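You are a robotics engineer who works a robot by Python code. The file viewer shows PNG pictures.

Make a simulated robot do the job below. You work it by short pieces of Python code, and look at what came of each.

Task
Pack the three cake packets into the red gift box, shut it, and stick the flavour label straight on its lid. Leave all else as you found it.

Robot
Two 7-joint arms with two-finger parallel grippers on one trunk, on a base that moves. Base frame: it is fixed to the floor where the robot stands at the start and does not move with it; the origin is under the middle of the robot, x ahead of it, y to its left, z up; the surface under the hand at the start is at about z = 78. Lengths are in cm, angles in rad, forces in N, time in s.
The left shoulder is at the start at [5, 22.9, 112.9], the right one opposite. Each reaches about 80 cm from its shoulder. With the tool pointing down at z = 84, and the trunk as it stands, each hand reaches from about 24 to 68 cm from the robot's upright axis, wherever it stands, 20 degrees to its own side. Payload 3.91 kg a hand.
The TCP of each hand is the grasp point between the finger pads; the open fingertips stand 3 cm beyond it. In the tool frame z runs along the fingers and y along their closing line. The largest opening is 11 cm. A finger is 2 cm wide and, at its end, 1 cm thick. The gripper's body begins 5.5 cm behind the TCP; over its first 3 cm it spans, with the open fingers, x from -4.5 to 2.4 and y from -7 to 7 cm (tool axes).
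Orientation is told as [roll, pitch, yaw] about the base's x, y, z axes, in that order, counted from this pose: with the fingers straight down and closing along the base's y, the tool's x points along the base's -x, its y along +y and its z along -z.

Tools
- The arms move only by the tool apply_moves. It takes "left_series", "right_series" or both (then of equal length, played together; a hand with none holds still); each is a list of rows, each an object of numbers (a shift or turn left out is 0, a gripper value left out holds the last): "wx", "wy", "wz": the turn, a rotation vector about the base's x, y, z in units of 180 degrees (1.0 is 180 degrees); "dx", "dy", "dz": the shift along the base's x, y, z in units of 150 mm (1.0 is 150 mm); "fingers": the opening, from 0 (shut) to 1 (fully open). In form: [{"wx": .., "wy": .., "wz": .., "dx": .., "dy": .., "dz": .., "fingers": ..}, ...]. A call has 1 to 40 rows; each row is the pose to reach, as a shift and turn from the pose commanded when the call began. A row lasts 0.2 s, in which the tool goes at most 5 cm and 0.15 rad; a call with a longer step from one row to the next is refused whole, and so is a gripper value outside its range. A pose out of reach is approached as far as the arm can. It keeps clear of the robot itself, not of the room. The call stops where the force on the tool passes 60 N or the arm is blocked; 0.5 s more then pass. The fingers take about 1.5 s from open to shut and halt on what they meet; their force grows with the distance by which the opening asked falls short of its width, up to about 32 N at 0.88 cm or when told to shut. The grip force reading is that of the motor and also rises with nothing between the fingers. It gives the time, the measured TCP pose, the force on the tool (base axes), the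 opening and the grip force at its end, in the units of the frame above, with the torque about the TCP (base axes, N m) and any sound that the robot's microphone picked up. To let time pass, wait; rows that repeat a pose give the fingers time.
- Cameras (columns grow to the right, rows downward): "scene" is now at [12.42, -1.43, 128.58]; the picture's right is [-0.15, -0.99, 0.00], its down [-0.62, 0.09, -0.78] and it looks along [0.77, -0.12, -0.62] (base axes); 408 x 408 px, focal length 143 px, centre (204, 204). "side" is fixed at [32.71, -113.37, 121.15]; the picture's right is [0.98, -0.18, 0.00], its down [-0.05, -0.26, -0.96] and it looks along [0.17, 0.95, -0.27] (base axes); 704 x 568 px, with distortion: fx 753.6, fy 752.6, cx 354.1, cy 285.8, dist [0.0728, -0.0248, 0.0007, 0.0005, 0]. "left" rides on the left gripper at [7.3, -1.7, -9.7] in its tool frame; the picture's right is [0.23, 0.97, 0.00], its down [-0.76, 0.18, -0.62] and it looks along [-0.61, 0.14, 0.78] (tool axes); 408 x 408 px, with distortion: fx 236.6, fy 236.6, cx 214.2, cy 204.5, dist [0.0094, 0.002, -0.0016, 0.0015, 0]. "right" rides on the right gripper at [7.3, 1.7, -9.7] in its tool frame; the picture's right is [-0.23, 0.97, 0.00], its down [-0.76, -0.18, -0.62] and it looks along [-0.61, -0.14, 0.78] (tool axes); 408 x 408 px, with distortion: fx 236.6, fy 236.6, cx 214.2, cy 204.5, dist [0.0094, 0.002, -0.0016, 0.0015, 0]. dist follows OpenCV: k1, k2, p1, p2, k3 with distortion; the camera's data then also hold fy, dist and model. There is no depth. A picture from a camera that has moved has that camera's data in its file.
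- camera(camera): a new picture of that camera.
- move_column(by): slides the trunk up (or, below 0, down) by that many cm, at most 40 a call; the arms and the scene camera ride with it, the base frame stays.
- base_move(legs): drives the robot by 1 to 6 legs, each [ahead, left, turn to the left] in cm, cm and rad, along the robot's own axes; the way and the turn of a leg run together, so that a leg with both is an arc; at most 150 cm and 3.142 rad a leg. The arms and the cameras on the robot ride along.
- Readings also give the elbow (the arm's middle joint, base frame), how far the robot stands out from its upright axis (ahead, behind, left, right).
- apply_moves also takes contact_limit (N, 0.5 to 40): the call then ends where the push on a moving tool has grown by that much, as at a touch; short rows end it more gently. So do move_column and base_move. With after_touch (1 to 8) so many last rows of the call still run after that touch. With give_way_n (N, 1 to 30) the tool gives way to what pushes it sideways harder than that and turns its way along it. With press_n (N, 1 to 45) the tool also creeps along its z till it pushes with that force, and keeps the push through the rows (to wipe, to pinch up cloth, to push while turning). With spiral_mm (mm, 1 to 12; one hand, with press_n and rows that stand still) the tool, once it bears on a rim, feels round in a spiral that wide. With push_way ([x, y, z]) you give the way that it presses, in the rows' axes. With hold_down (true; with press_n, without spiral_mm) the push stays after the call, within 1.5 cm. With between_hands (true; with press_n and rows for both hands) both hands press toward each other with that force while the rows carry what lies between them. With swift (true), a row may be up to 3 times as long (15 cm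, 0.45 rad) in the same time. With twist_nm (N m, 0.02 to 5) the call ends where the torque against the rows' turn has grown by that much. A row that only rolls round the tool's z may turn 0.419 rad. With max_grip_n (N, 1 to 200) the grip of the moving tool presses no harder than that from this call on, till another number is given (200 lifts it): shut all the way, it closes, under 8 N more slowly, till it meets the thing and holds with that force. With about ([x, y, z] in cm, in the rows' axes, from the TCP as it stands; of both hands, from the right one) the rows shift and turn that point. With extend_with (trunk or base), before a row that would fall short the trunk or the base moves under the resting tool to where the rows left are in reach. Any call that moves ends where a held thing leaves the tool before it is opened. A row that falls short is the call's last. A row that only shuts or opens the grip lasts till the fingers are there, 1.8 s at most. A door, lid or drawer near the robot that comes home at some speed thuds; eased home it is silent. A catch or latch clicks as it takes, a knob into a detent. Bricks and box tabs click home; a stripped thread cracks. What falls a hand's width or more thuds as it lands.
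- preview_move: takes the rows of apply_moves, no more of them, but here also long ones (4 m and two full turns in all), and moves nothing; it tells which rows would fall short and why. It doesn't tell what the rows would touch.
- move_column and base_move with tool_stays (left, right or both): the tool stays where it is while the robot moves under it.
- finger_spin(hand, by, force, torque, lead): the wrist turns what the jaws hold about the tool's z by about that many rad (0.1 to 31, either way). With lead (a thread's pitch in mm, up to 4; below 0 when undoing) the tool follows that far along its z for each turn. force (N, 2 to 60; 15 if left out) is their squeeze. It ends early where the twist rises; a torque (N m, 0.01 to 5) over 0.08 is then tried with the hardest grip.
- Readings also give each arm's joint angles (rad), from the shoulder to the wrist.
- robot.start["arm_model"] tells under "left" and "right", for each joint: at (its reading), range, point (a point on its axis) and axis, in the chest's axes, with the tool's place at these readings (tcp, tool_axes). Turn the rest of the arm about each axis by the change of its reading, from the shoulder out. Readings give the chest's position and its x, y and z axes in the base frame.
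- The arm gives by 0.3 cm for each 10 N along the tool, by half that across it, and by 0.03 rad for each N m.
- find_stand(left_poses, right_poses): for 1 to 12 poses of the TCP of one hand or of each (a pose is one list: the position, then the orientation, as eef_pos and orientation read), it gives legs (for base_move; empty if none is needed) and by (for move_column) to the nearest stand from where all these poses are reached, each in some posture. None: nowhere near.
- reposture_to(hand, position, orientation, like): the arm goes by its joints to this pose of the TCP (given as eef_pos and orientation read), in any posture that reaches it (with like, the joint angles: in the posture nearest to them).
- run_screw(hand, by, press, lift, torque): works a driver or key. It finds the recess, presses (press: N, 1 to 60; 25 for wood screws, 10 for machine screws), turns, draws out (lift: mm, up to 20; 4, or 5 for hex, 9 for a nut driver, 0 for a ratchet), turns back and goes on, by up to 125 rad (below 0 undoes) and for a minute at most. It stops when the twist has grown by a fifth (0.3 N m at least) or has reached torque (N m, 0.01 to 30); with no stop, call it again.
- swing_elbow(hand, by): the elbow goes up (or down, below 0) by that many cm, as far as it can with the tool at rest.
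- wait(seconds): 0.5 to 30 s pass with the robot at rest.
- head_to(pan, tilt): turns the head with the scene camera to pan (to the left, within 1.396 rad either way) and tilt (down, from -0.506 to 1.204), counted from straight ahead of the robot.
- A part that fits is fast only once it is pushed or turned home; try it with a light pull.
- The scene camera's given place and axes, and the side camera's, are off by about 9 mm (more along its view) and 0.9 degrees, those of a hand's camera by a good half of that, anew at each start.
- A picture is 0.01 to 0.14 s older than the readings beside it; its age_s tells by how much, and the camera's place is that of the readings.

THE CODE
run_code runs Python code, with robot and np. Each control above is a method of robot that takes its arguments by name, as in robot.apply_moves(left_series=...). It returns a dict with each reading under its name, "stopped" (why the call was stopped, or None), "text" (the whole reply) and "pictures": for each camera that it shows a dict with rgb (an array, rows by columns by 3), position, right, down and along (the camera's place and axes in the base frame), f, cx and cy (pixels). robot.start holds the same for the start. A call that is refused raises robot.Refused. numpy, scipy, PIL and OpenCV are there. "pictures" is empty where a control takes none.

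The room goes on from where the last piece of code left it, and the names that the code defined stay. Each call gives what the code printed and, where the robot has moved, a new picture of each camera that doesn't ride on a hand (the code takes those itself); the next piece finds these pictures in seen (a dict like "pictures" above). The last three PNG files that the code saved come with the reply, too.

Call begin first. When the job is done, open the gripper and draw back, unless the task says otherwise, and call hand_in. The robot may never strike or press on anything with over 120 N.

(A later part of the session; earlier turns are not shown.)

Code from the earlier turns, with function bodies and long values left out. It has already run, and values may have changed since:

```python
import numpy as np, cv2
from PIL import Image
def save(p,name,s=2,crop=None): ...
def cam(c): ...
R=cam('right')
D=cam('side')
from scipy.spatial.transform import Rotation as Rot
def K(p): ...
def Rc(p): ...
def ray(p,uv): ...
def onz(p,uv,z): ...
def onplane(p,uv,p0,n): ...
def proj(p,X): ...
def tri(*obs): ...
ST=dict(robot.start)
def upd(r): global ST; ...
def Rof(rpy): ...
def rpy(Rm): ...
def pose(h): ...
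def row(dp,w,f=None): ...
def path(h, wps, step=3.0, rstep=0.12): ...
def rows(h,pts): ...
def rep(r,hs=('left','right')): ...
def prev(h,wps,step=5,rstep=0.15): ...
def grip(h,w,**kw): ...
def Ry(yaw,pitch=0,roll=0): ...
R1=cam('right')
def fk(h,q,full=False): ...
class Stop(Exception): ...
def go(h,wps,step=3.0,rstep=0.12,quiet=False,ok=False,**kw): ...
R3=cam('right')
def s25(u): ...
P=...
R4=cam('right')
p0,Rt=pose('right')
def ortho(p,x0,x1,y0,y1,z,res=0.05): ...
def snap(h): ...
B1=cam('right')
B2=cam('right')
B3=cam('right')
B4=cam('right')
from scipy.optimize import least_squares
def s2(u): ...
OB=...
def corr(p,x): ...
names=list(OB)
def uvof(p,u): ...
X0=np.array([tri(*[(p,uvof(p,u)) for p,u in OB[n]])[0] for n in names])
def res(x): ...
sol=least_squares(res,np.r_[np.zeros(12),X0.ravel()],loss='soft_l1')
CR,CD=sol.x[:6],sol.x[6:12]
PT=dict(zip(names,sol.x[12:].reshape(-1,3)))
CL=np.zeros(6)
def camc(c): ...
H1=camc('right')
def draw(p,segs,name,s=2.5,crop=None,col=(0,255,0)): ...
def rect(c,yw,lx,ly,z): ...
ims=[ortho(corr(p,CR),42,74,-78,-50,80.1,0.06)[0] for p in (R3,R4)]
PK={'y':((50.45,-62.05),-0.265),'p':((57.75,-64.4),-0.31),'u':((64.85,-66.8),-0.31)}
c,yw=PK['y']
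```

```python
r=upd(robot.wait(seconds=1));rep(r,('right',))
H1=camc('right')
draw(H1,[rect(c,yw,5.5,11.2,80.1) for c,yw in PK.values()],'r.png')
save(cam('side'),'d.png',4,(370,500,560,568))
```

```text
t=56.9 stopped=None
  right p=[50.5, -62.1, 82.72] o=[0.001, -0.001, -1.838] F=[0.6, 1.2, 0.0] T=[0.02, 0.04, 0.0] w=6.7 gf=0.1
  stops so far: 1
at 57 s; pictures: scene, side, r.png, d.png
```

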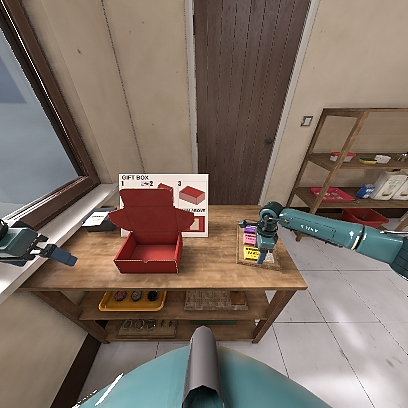

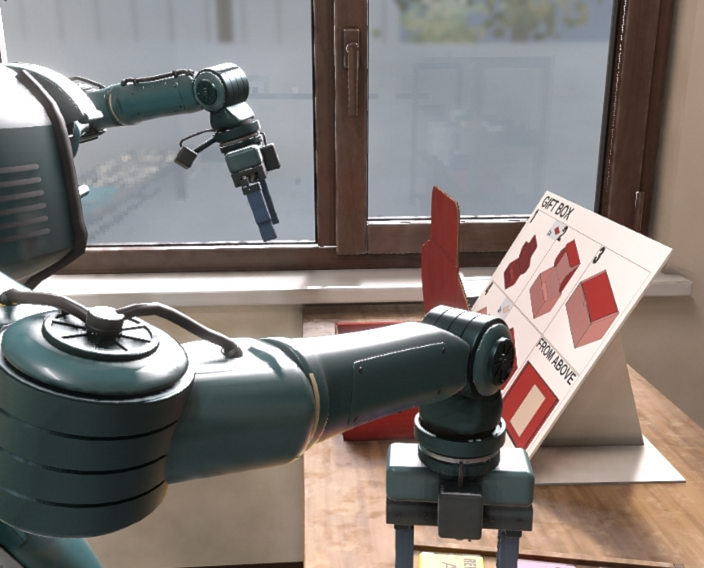

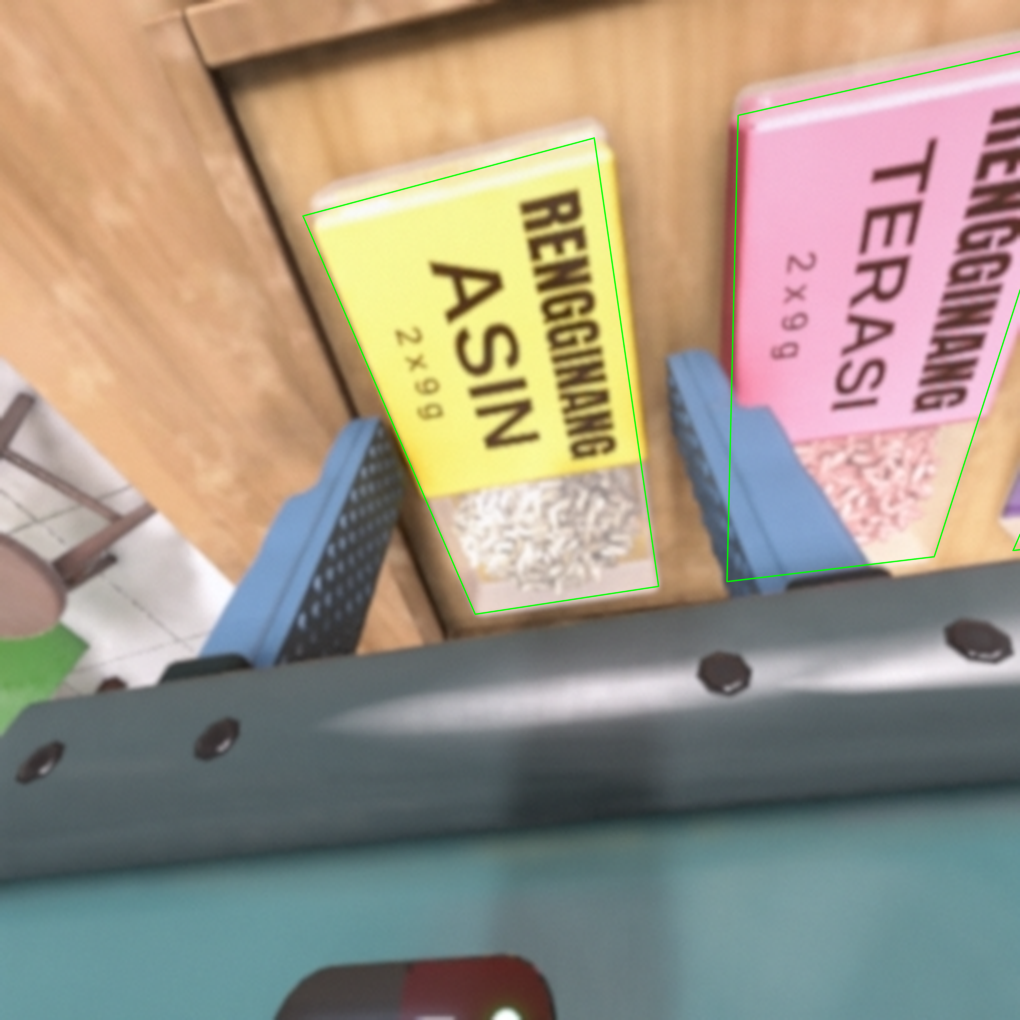

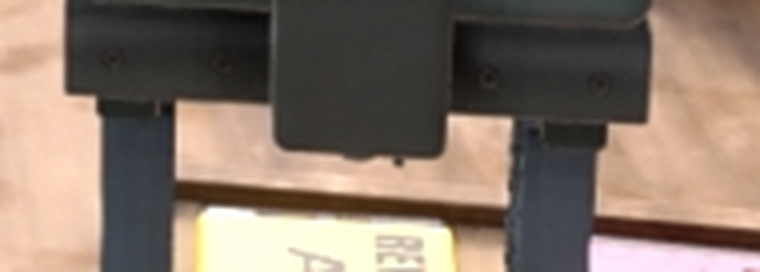

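```python
c=(50.68,-62.12)
go('right',[((50.5,-62.1,83.3),None,6.3),((c[0],c[1],83.3),None,6.3),(None,None,6.3),(None,None,6.3)])
r=go('right',[((c[0],c[1],81.0),)],step=0.25,contact_limit=3,ok=True)
H1=camc('right');save(H1,'r.png',2)
```

```text
t=57.8 stopped=None
  right p=[50.69, -61.99, 83.3] o=[0.001, -0.001, -1.838] F=[0.7, 0.2, -0.2] T=[-0.01, -0.01, 0.0] w=6.3 gf=0.1
  right joints allow a turn about the tool's z of: [3.665, -2.269] | stops so far: 1
t=59.8 stopped=stopped in row 8 (right hand): the force on the tool changed by as much as was asked; the commanded pose now lies on the row's line, as far along as the tool got
  right p=[50.76, -61.99, 81.94] o=[0.001, -0.001, -1.838] F=[0.2, 0.1, 0.6] T=[0.0, 0.03, 0.03] w=6.3 gf=0.1
  right joints allow a turn about the tool's z of: [3.665, -2.269] | stops so far: 1 | stopped in row 8 (right hand): the force on the tool changed by as much as was asked; the commanded pose now lies on the row's line, as far along as the tool got
at 60 s; pictures: scene, side, r.png
```

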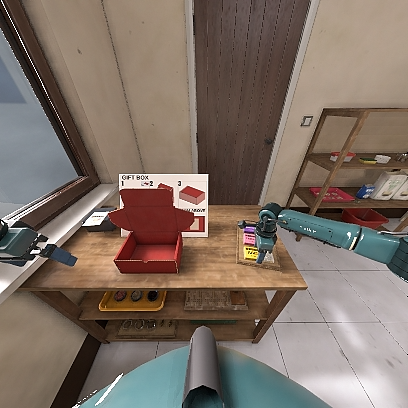

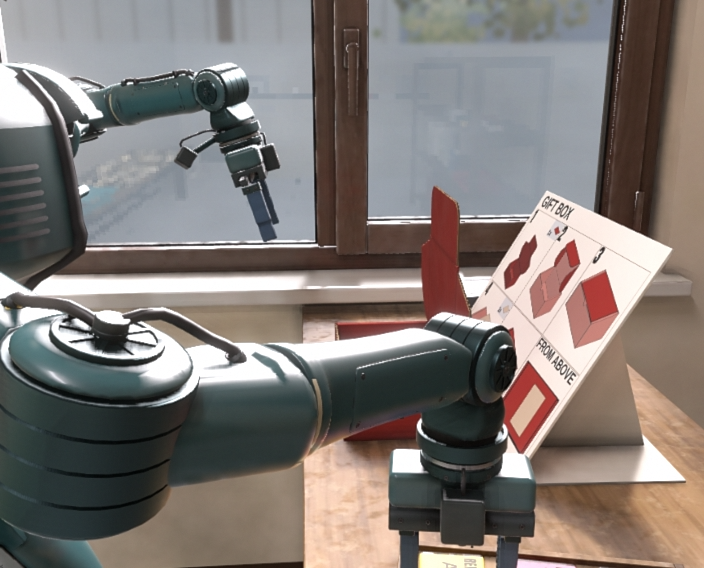

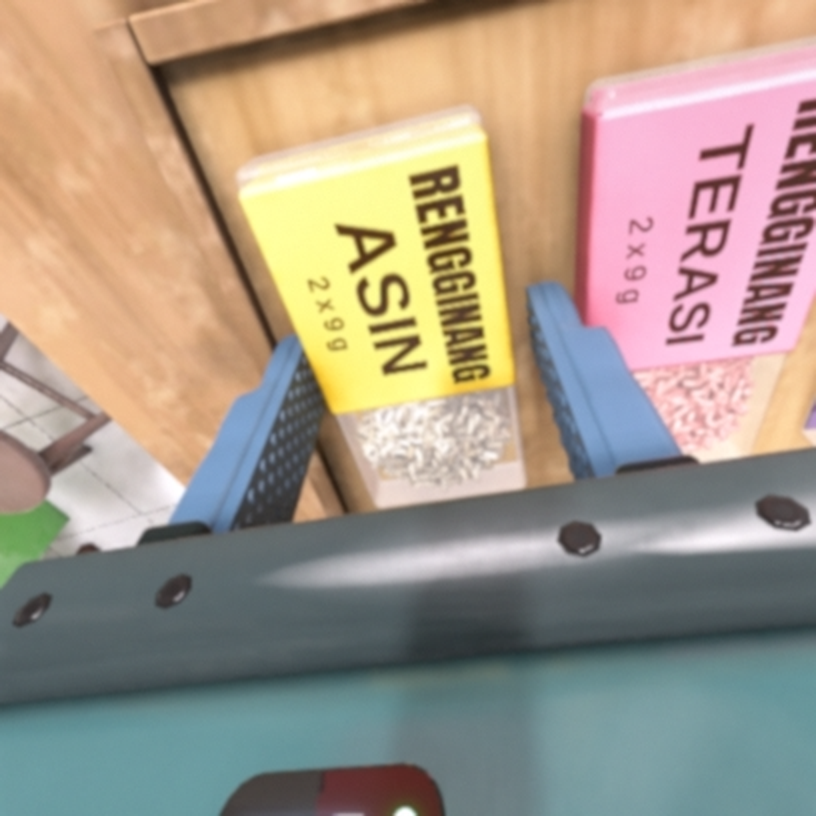

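```python
p,_=pose('right')
go('right',[(p+[0,0,0.1],)],quiet=True)
grip('right',0,max_grip_n=5)
r=upd(robot.wait(seconds=0.5));rep(r,('right',))
go('right',[(p+[0,0,4],)],step=1)
go('right',[(p+[0,0,12],)],step=2)
H1=camc('right');save(H1,'r.png',2)
prev('right',[((50,-40,96),Ry(-1.75)),((54.0,-19.1,94),Ry(-0.112-np.pi/2)),((54.0,-19.1,82),)])
```

```text
t=61.7 stopped=None
  right p=[50.61, -62.01, 82.2] o=[0.001, -0.001, -1.838] F=[1.4, -0.3, 0.7] T=[0.0, 0.01, 0.01] w=5.57 gf=6.3
  right joints allow a turn about the tool's z of: [3.665, -2.269] | stops so far: 1
t=62.2 stopped=None
  right p=[50.61, -62.01, 82.2] o=[0.001, -0.001, -1.838] F=[-0.1, 0.5, 0.1] T=[0.01, -0.02, 0.01] w=5.57 gf=6.2
  stops so far: 1
t=63.4 stopped=None
  right p=[50.76, -62.13, 85.81] o=[0.001, -0.001, -1.838] F=[-0.4, 0.7, 0.5] T=[0.01, -0.01, -0.02] w=5.57 gf=6.7
  right joints allow a turn about the tool's z of: [3.665, -2.269] | stops so far: 1
t=64.9 stopped=None
  right p=[50.69, -61.83, 93.71] o=[0.001, -0.001, -1.838] F=[0.4, -0.8, 0.1] T=[0.02, -0.01, 0.02] w=5.57 gf=6.9
  right joints allow a turn about the tool's z of: [3.491, -2.269] | stops so far: 1
right hand would fall short: row 10, 11, 12, 13 (row 10: joint 2 at its end (1 is at the shoulder); short by 3.5 cm and 0.017 rad; no clear posture reaches the last pose from here; it does with the base 7.1 cm ahead and 7.1 to the left; it does with the tool turned by [0.332, -0.401, 0.0] rad about the base axes; with extend_with the robot looks for a place from which the rows are in reach)
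at 65 s; pictures: scene, side, r.png
```

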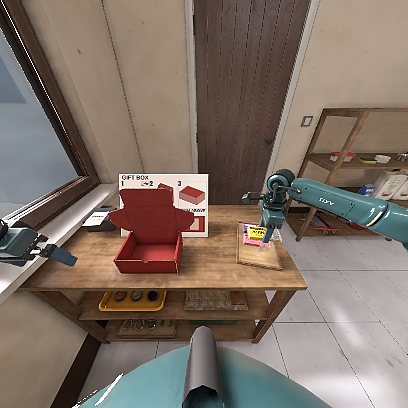

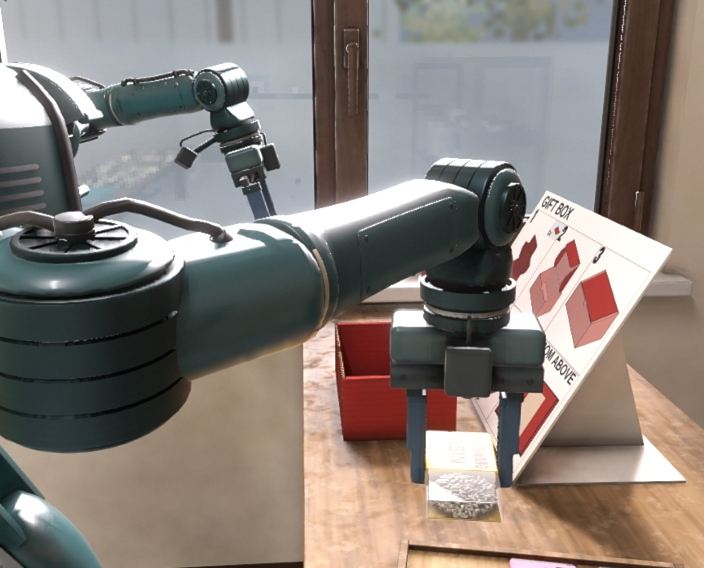

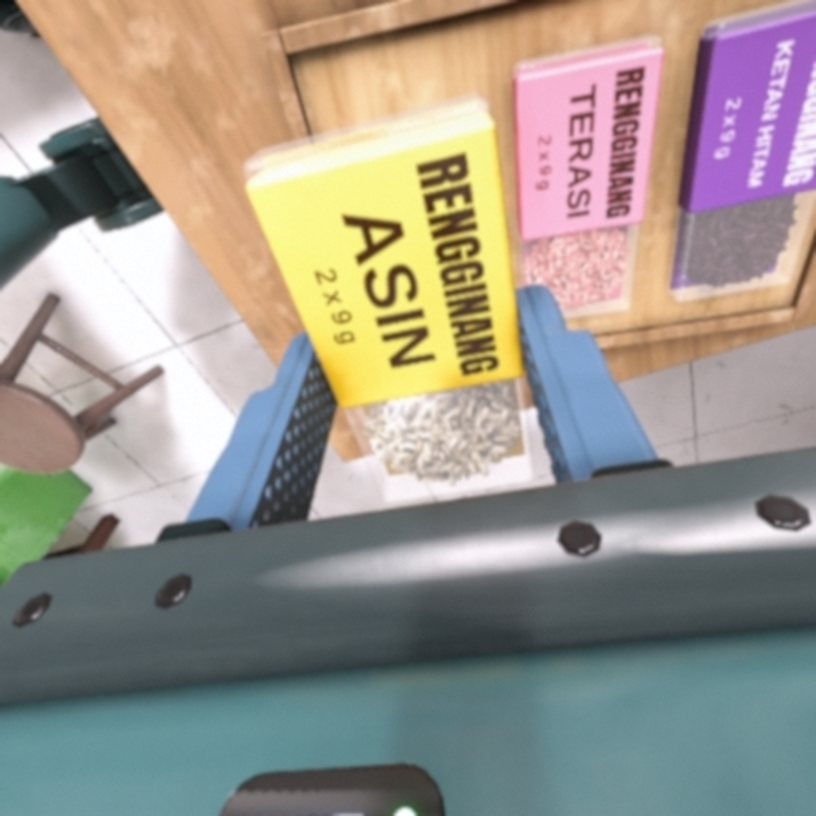

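```python
r=robot.find_stand(right_poses=[[54,-19.1,82,0,0,-1.683],[54,-19.1,94,0,0,-1.683],[57.75,-64.4,82,0,0,-1.88],[64.85,-66.8,82,0,0,-1.88],[64.85,-66.8,92,0,0,-1.88]]);print(r['text'])
print(ST['left_elbow'],ST['stands out'],ST['robot x, y, heading'])
Dc=camc('side')
print(onplane(Dc,(160,520),(0,-12,0),(0,1,0)))
```

```text
legs: [[7.5, 7.5, 0.0], [0.0, 0.0, 0.262]]
by: 0.0
[11.4, 19.13, 115.94] [55.9, 29.5, 60.2, 49.9] [3.37, -33.78, -0.107]
[ 22.548 -12.     59.025]
at 65 s; pictures: scene, side
```

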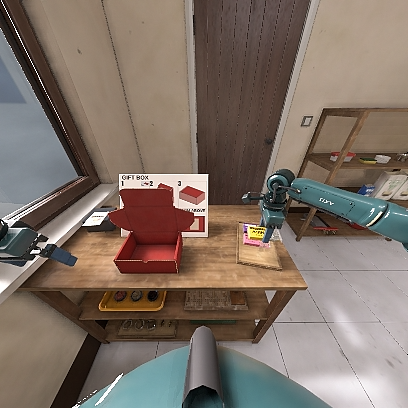

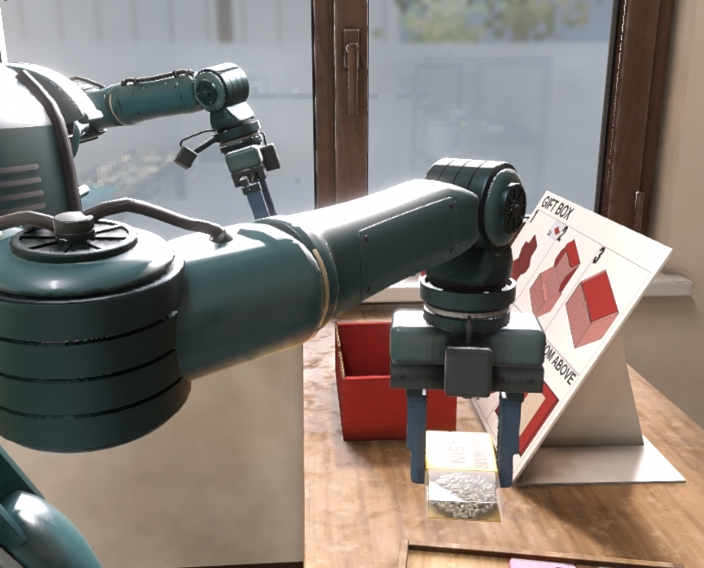

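```python
go('right',[((47,-55,97),Ry(-1.9))])
r=upd(robot.base_move(legs=[[5.5,8,0.2]]));rep(r);print(r['robot x, y, heading'],r['stands out'],r['left_elbow'])
YB=-0.112
prev('right',[((53.8,-19.1,95),Ry(YB-np.pi/2)),((53.8,-19.1,81.5),)])
prev('right',[((54,-55,95),Ry(-1.88)),((64.85,-66.8,90),),((64.85,-66.8,82),)])
```

```text
t=65.9 stopped=None
  right p=[46.91, -54.96, 97.09] o=[-0.005, -0.005, -1.896] F=[-0.6, 0.1, -0.3] T=[-0.04, -0.01, -0.03] w=5.57 gf=6.6
  right joints allow a turn about the tool's z of: [3.316, -2.618] | stops so far: 1
t=67.5 stopped=None
  left p=[38.43, 14.46, 102.02] o=[0.0, -0.298, 0.088] F=[0.1, 0.4, -0.1] T=[0.0, 0.0, -0.03] w=11.01 gf=0.0
  right p=[55.74, -38.09, 97.1] o=[-0.002, -0.004, -1.697] F=[0.4, 0.1, 0.3] T=[0.0, 0.01, -0.01] w=5.57 gf=7.3
  stops so far: 1
[9.09, -25.83, 0.091] [51.6, 29.5, 60.3, 47.8] [6.44, 27.93, 115.99]
every row is in reach
every row is in reach
at 68 s; pictures: scene, side
```

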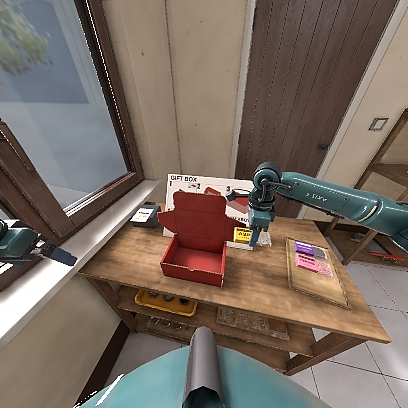

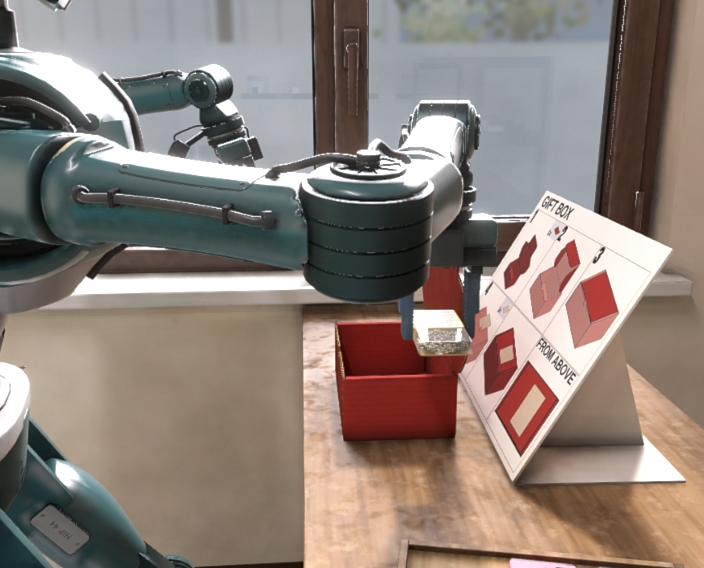

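```python
BO=np.array([61.53,-20.05,86.15]);YB=-0.112
def bx(a,b,z):
    # a: toward the front from the outer back top edge, b: to the left, z: above the rim
    return BO+np.array([-a*np.cos(YB)-b*np.sin(YB),-a*np.sin(YB)+b*np.cos(YB),z])
def tobx(X):
    d=np.array(X)-BO;return np.array([-d[0]*np.cos(YB)-d[1]*np.sin(YB),-d[0]*np.sin(YB)+d[1]*np.cos(YB),d[2]])
for n in ['FRt','FLt','BRt','BLt','lidR','w1','w2']: print(n,tobx(PT[n]))
RB=Ry(YB-np.pi/2)
go('right',[((51,-38,97),RB),(bx(8.5,0,9),),(bx(7.1,0,7),)],step=2.5)
upd(robot.wait(seconds=0.5))
H1=camc('right')
def boxsegs():
    return [[bx(0,10.9,0),bx(13.8,10.9,0),bx(13.8,-10.9,0),bx(0,-10.9,0),bx(0,10.9,0)],[bx(0,10.9,-8.15),bx(13.8,10.9,-8.15),bx(13.8,-10.9,-8.15),bx(0,-10.9,-8.15),bx(0,10.9,-8.15)]]
draw(H1,boxsegs(),'r.png',2)
draw(camc('side'),boxsegs(),'d.png',3,(300,130,560,460))
```

```text
FRt [ 13.771 -10.688  -0.02 ]
FLt [13.699 11.204 -0.203]
BRt [ -0.039 -10.655   0.055]
BLt [ 0.043 10.642  0.078]
lidR [-0.053 -9.462 13.407]
w1 [ -0.207 -16.568   5.971]
w2 [  0.002 -16.523  10.244]
t=70.3 stopped=None
  right p=[54.72, -19.16, 93.32] o=[-0.001, -0.001, -1.678] F=[-0.2, 0.1, 0.0] T=[0.0, 0.01, -0.01] w=5.57 gf=6.4
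  right joints allow a turn about the tool's z of: [3.142, -2.793] | stops so far: 1
at 71 s; pictures: scene, side, r.png, d.png
```

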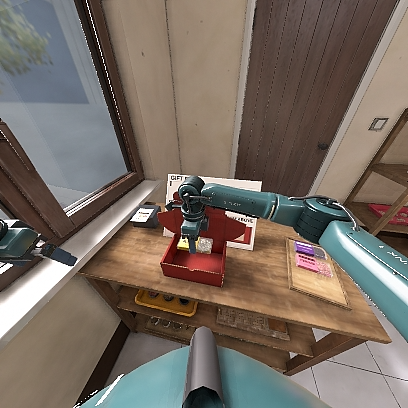

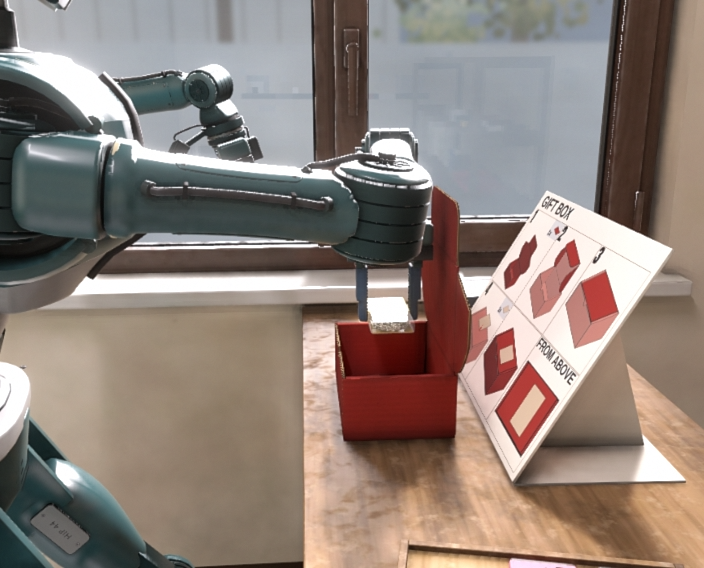

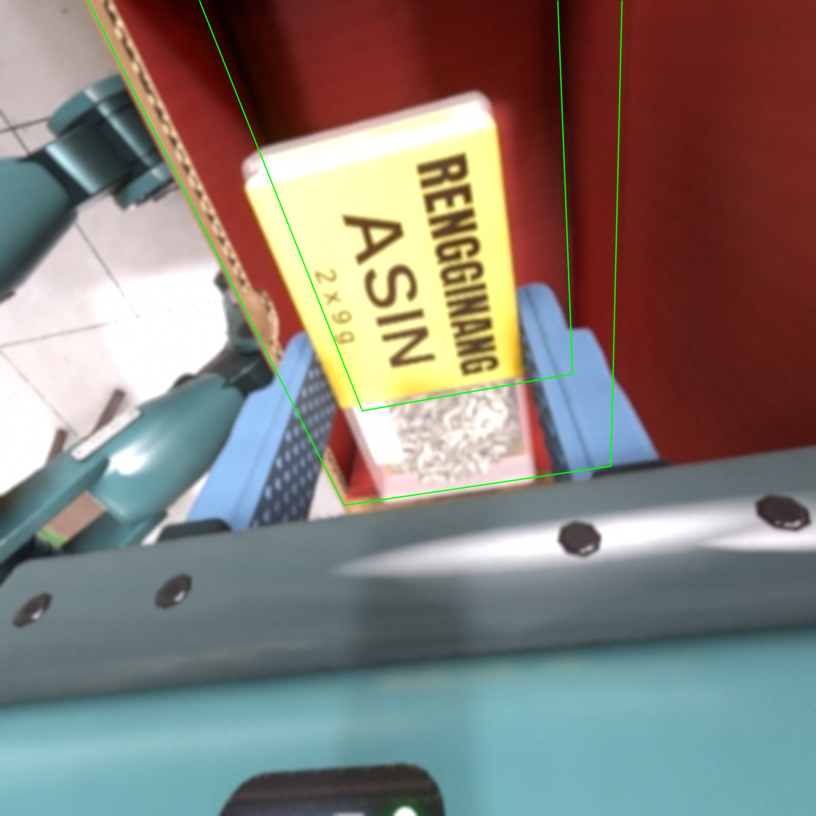

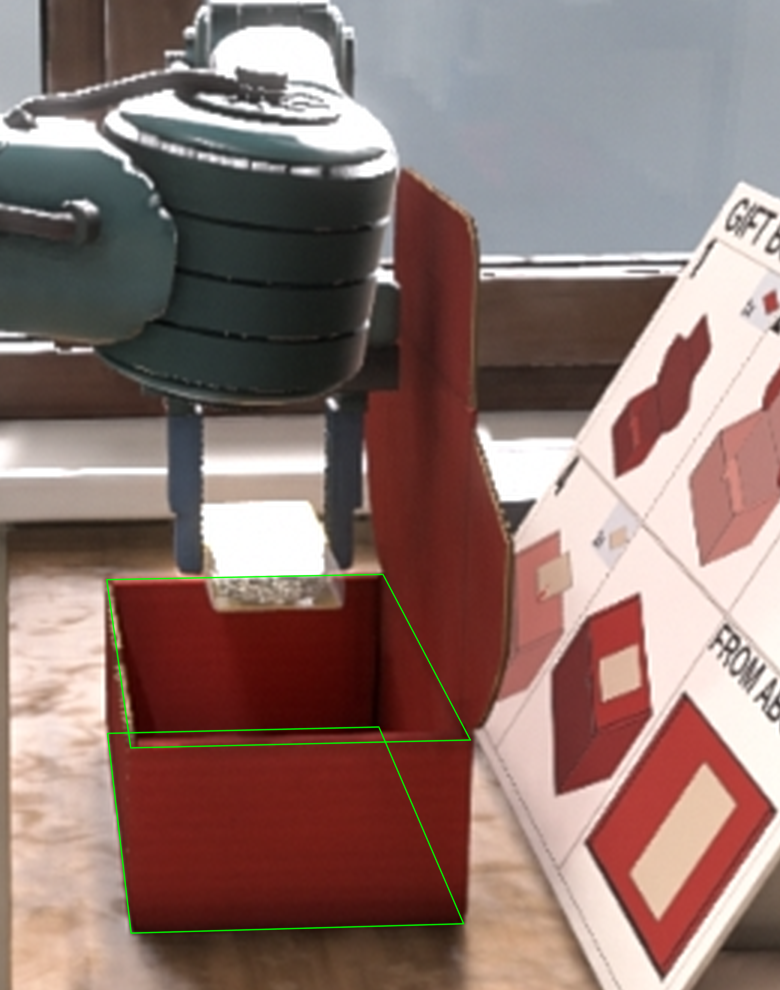

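```python
def place(ztcp,a=6.7):
    p=bx(a,0,0)
    go('right',[((p[0],p[1],ztcp+1.2),RB)],step=1.5,quiet=True)
    r=go('right',[((p[0],p[1],ztcp-0.6),)],step=0.2,contact_limit=2.5,ok=True)
    print(ST['right_elbow'])
    return r
place(81.7)
H1=camc('right');draw(H1,boxsegs(),'r.png',2)
```

```text
t=75.2 stopped=stopped in row 9 (right hand): the force on the tool changed by as much as was asked; the commanded pose now lies on the row's line, as far along as the tool got
  right p=[55.13, -19.43, 81.34] o=[-0.001, -0.002, -1.687] F=[-0.4, 0.4, 0.0] T=[-0.01, 0.0, -0.02] w=5.57 gf=6.8
  right joints allow a turn about the tool's z of: [3.491, -2.793] | stops so far: 1 | stopped in row 9 (right hand): the force on the tool changed by as much as was asked; the commanded pose now lies on the row's line, as far along as the tool got
[45.87, -47.93, 104.54]
at 75 s; pictures: scene, side, r.png
```

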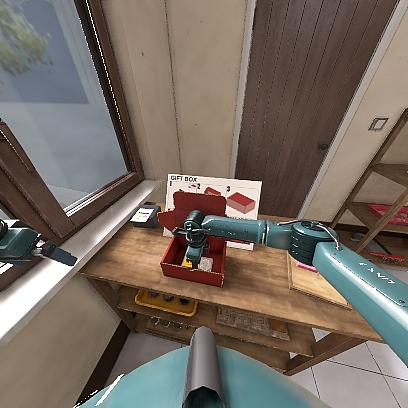

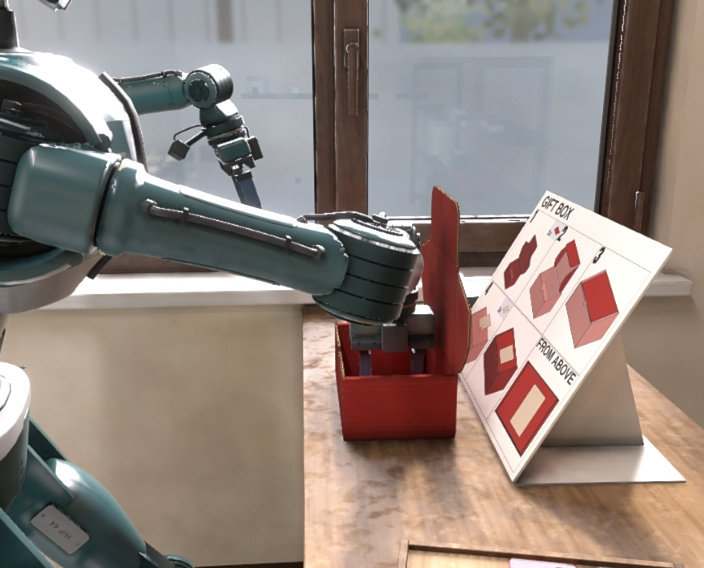

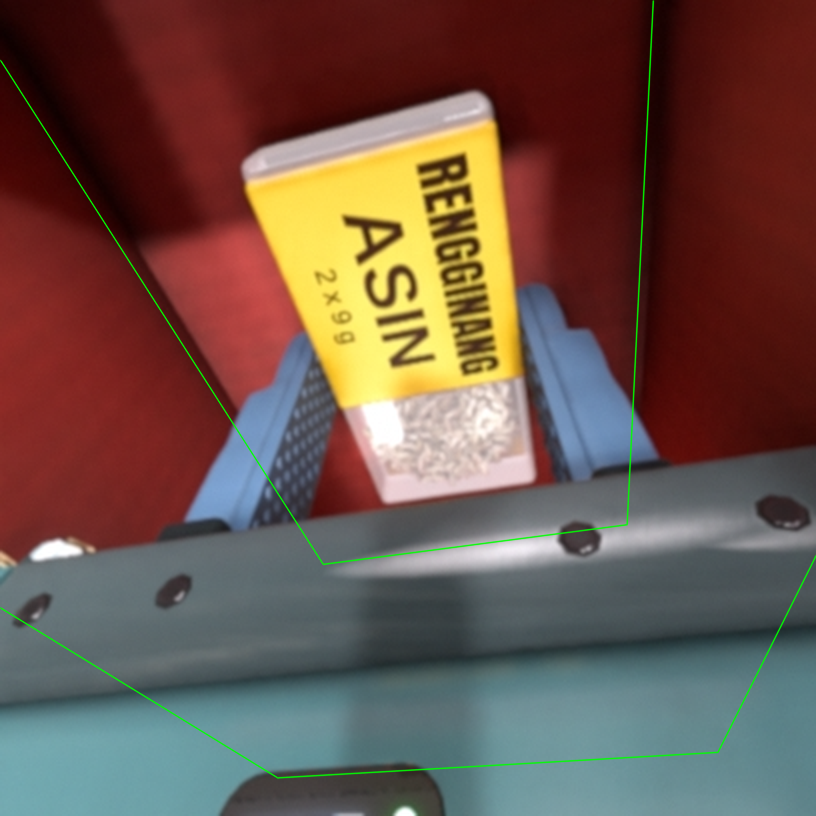

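```python
def leave():
    grip('right',6.8)
    p,_=pose('right')
    go('right',[(p+[0,0,3],)],step=1,quiet=True)
    go('right',[(bx(7.2,0,6),),(bx(9,0,9),)],step=2,quiet=True)
    H=camc('right');return H
def hover(k):
    c,yw=PK[k]
    go('right',[((50,-42,97),Ry(-1.75)),((c[0]-2,c[1]+3,93),Ry(yw-np.pi/2),6.5),((c[0],c[1],89),),((c[0],c[1],85),)],quiet=True)
    upd(robot.wait(seconds=0.5))
    go('right',[((c[0],c[1],84.5),Ry(yw-np.pi/2))])
    return camc('right')
H0=leave();draw(H0,boxsegs(),'r0.png',2)
H1=hover('p')
draw(H1,[rect(c,yw,5.6,11.2,80.3) for c,yw in PK.values()],'r.png')
```

```text
t=75.7 stopped=None
  right p=[55.13, -19.47, 81.42] o=[-0.001, -0.002, -1.687] F=[0.2, -0.2, -1.5] T=[0.01, 0.01, -0.03] w=6.72 gf=0.0
  right joints allow a turn about the tool's z of: [3.491, -2.793] | stops so far: 1
t=83.6 stopped=None
  right p=[57.97, -64.53, 84.37] o=[-0.002, -0.001, -1.882] F=[0.0, -0.3, 0.6] T=[-0.01, -0.02, -0.03] w=6.54 gf=0.0
  right joints allow a turn about the tool's z of: [3.84, -2.094] | stops so far: 1
at 84 s; pictures: scene, side, r0.png, r.png
```

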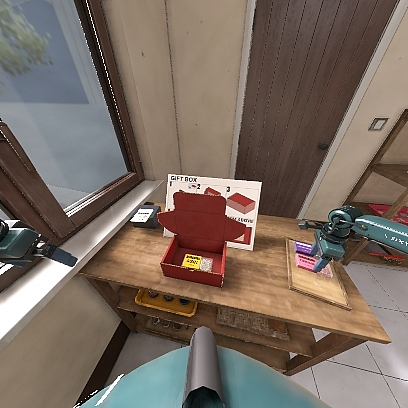

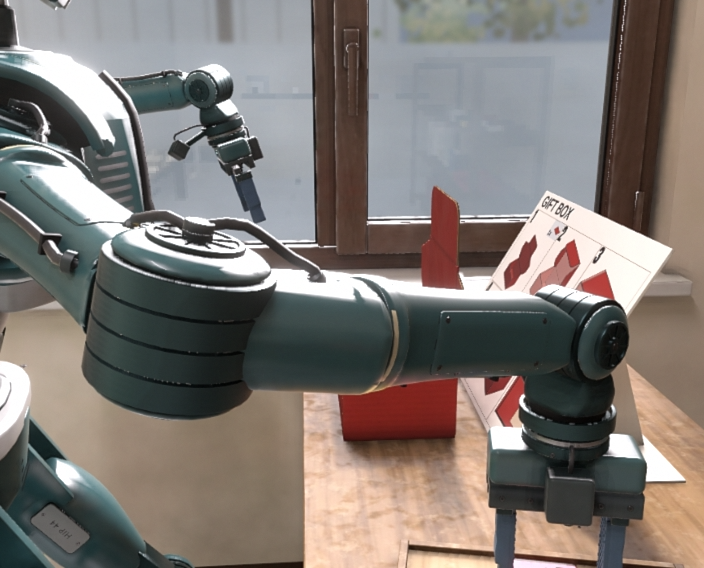

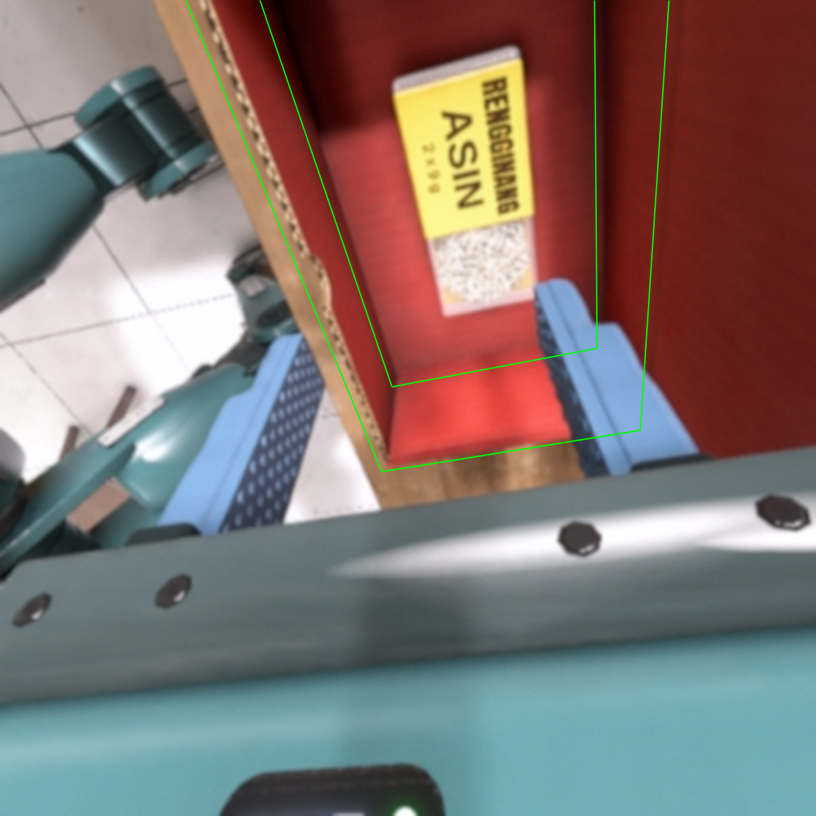

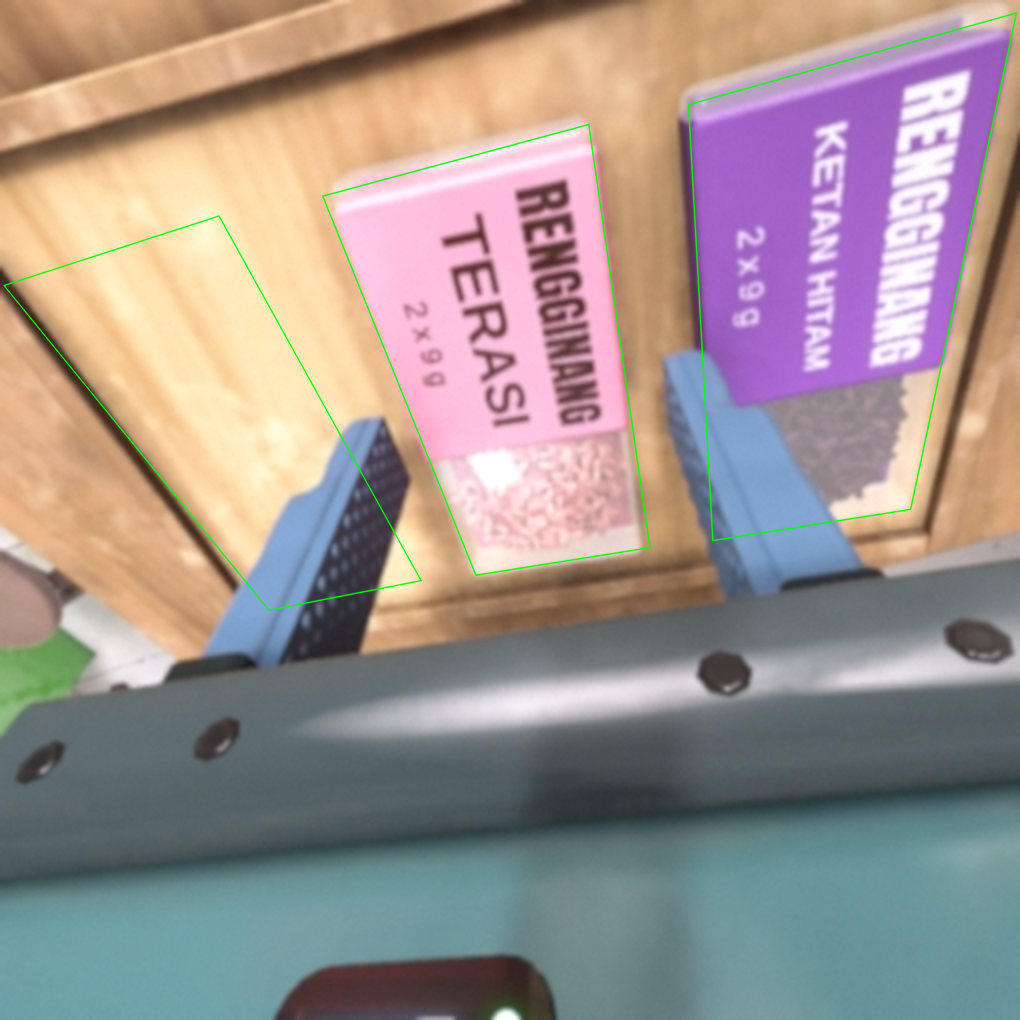

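```python
def settle(t=0.5): return upd(robot.wait(seconds=t))
def pick(k,dc=(0,0)):
    c,yw=PK[k];c=np.array(c)+dc
    settle()
    go('right',[((c[0],c[1],84),Ry(yw-np.pi/2))],quiet=True);settle()
    r=go('right',[((c[0],c[1],82.15),)],step=0.3,contact_limit=3.5,ok=True)
    if ST['right_eef_pos'][2]>82.5: raise Stop('high')
    grip('right',0,max_grip_n=5);settle()
    p,_=pose('right')
    go('right',[(p+[0,0,4],)],step=1,quiet=True)
    go('right',[(p+[-2,2,12],)],step=2)
    assert 5.2<ST['right_grip_width']<6
pick('p')
go('right',[((50,-42,97),RB),(bx(8.5,0,9),),(bx(7.1,0,7),)],step=2.5);settle()
H1=camc('right');draw(H1,boxsegs(),'r.png',2)
```

```text
t=87.1 stopped=None
  right p=[57.8, -64.37, 82.09] o=[0.007, 0.001, -1.882] F=[-0.1, 0.0, -0.9] T=[0.02, 0.04, 0.0] w=6.54 gf=0.0
  right joints allow a turn about the tool's z of: [3.84, -2.094] | stops so far: 1
t=88.0 stopped=None
  right p=[57.8, -64.36, 82.07] o=[0.007, 0.001, -1.88] F=[-1.2, 0.8, 0.4] T=[0.03, 0.03, -0.03] w=5.59 gf=7.0
  right joints allow a turn about the tool's z of: [3.84, -2.094] | stops so far: 1
t=91.1 stopped=None
  right p=[55.7, -62.34, 94.08] o=[0.005, -0.001, -1.881] F=[-0.5, -0.5, -0.7] T=[-0.04, 0.01, -0.01] w=5.59 gf=6.8
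  right joints allow a turn about the tool's z of: [3.665, -2.269] | stops so far: 1
t=95.6 stopped=None
  right p=[54.55, -19.32, 93.06] o=[-0.006, 0.008, -1.677] F=[0.5, 0.7, -0.4] T=[0.0, 0.0, 0.01] w=5.59 gf=6.6
  right joints allow a turn about the tool's z of: [3.142, -2.793] | stops so far: 1
at 96 s; pictures: scene, side, r.png
```

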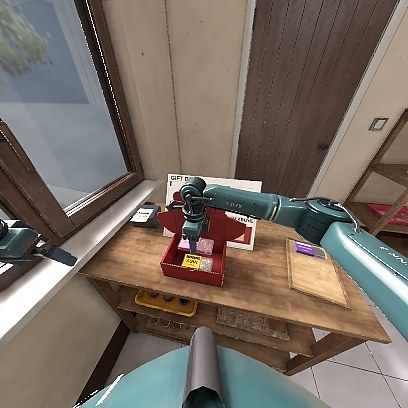

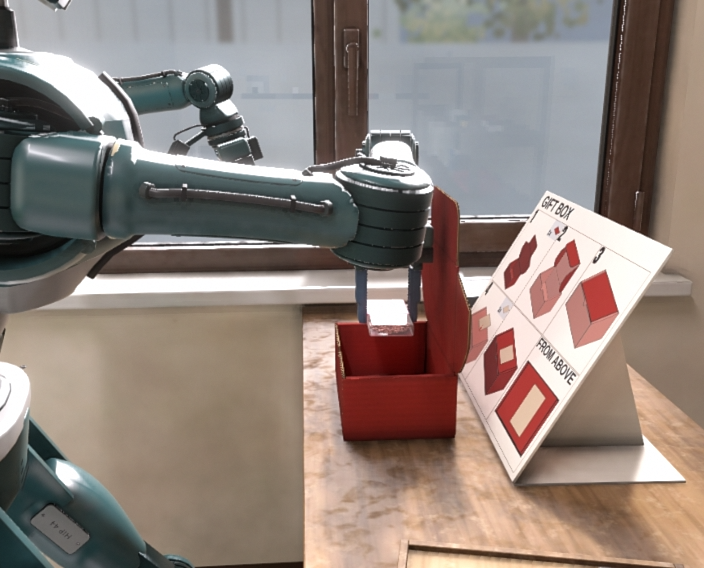

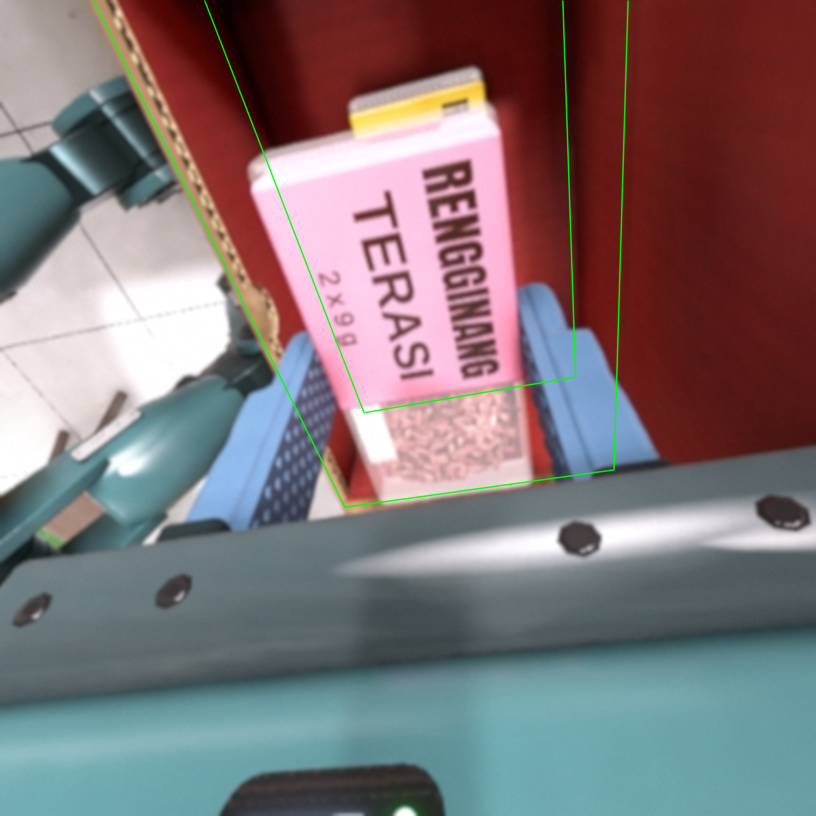

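```python
def place(ztcp):
    p=(55.1,-19.4)
    go('right',[((p[0],p[1],ztcp+1.3),RB)],step=1.5,quiet=True);settle()
    r=go('right',[((p[0],p[1],ztcp-0.8),RB)],step=0.2,contact_limit=2.5,ok=True)
    return r
r=place(83.0)
if r['stopped']:
    H0=leave();draw(H0,boxsegs(),'r0.png',2)
    H1=hover('u')
    draw(H1,[rect(c,yw,5.6,11.2,80.3) for c,yw in PK.values()],'r.png')
```

```text
t=100.6 stopped=stopped in row 10 (right hand): the force on the tool changed by as much as was asked; the commanded pose now lies on the row's line, as far along as the tool got
  right p=[55.0, -19.37, 82.96] o=[-0.004, 0.0, -1.686] F=[-0.3, 0.2, 0.6] T=[0.01, -0.01, 0.02] w=5.59 gf=6.9
  right joints allow a turn about the tool's z of: [3.491, -2.793] | stops so far: 1 | stopped in row 10 (right hand): the force on the tool changed by as much as was asked; the commanded pose now lies on the row's line, as far along as the tool got
t=101.2 stopped=None
  right p=[55.0, -19.37, 82.96] o=[-0.004, 0.0, -1.686] F=[-1.0, 0.3, -0.1] T=[0.01, 0.0, -0.02] w=6.75 gf=0.1
  right joints allow a turn about the tool's z of: [3.491, -2.793] | stops so far: 1
t=109.7 stopped=None
  right p=[64.6, -66.8, 84.46] o=[0.002, 0.0, -1.873] F=[-0.5, -0.3, 0.1] T=[-0.02, -0.01, -0.01] w=6.48 gf=0.1
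  right joints allow a turn about the tool's z of: [4.014, -1.92] | stops so far: 1
at 110 s; pictures: scene, side, r0.png, r.png
```

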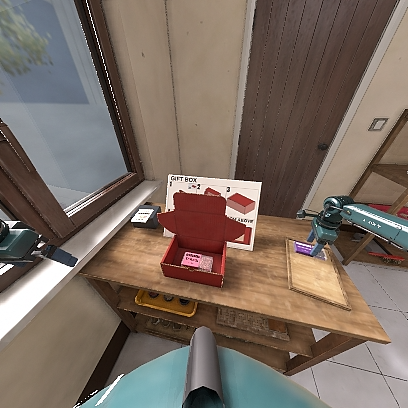

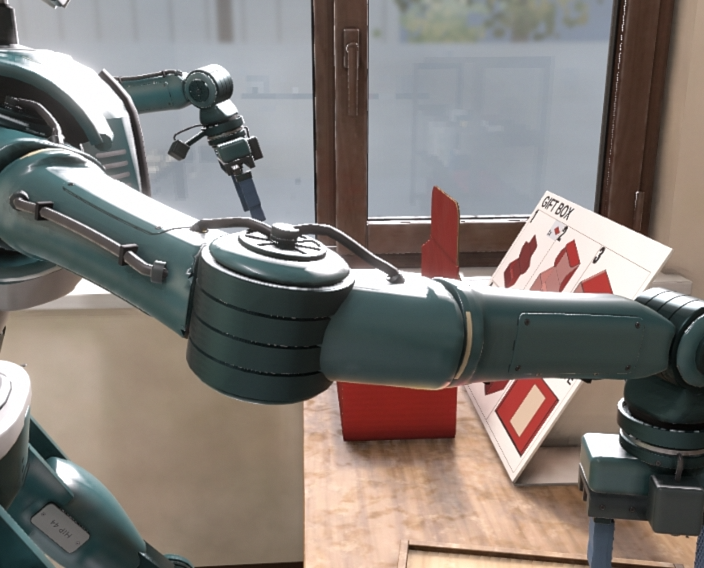

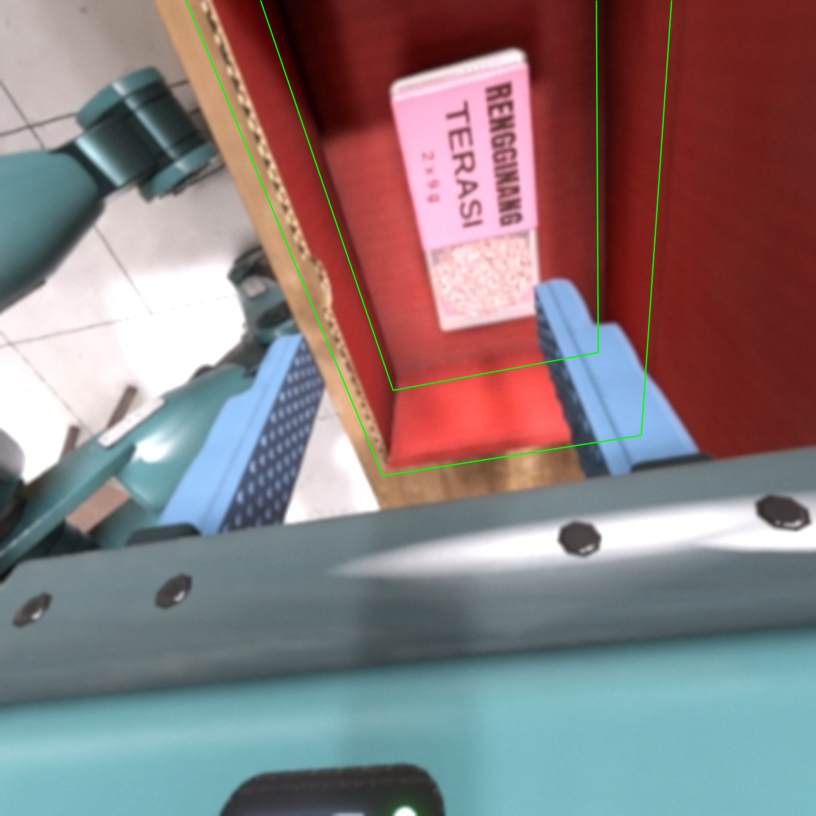

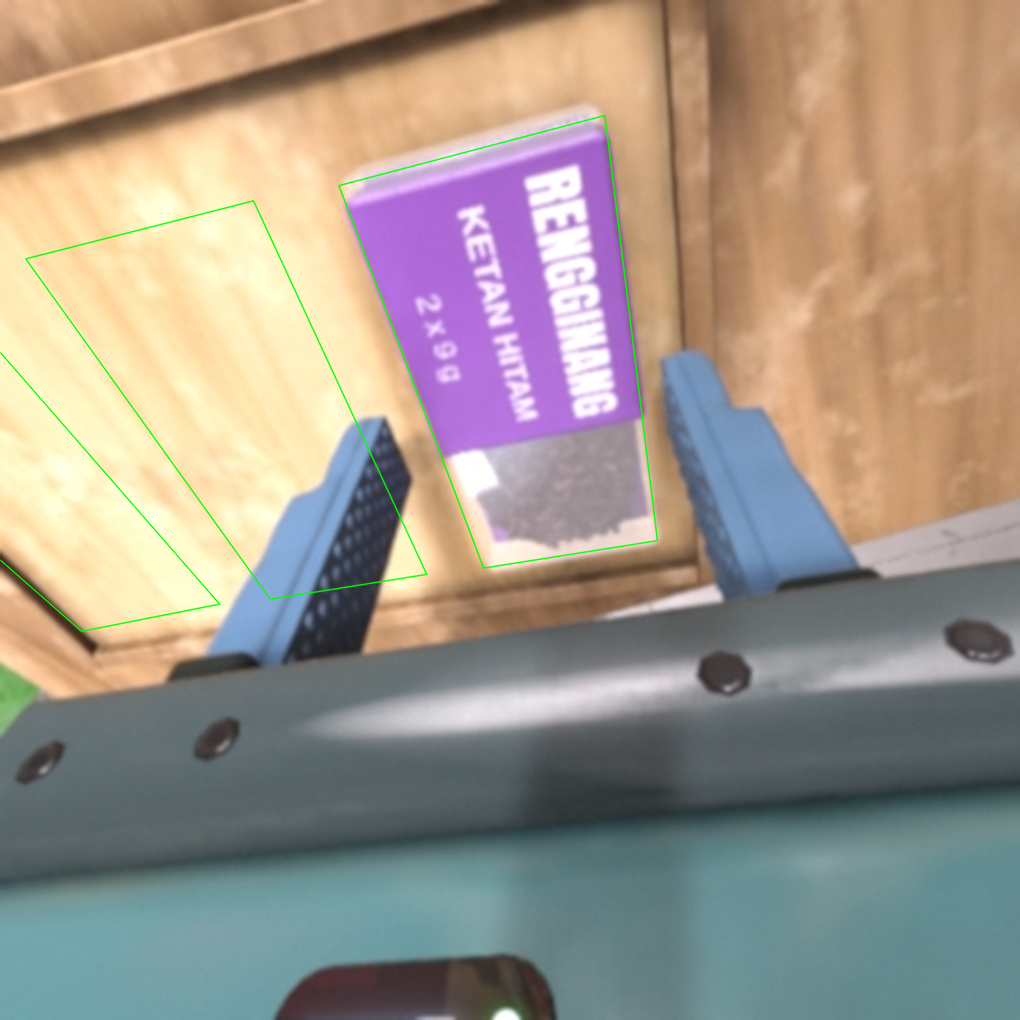

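```python
pick('u',dc=(-0.05,0))
go('right',[((50,-42,97),RB),(bx(8.5,0,9),),(bx(7.1,0,7),)],step=2.5);settle()
r=place(84.6)
if r['stopped']:
    H0=leave();draw(H0,boxsegs(),'r0.png',2)
```

```text
t=113.5 stopped=stopped in row 7 (right hand): the force on the tool changed by as much as was asked; the commanded pose now lies on the row's line, as far along as the tool got
  right p=[64.79, -66.56, 82.56] o=[0.002, -0.002, -1.887] F=[0.8, 0.7, 1.3] T=[-0.02, -0.04, 0.0] w=6.48 gf=0.1
  right joints allow a turn about the tool's z of: [4.014, -1.92] | stops so far: 1 | stopped in row 7 (right hand): the force on the tool changed by as much as was asked; the commanded pose now lies on the row's line, as far along as the tool got
Traceback (most recent call last):
  File "code27", line 1, in <module>
    pick('u',dc=(-0.05,0))
    ~~~~^^^^^^^^^^^^^^^^^^
  File "code25", line 7, in pick
    if ST['right_eef_pos'][2]>82.5: raise Stop('high')
                                    ^^^^^^^^^^^^^^^^^^
Stop: high
at 113 s; pictures: scene, side
```

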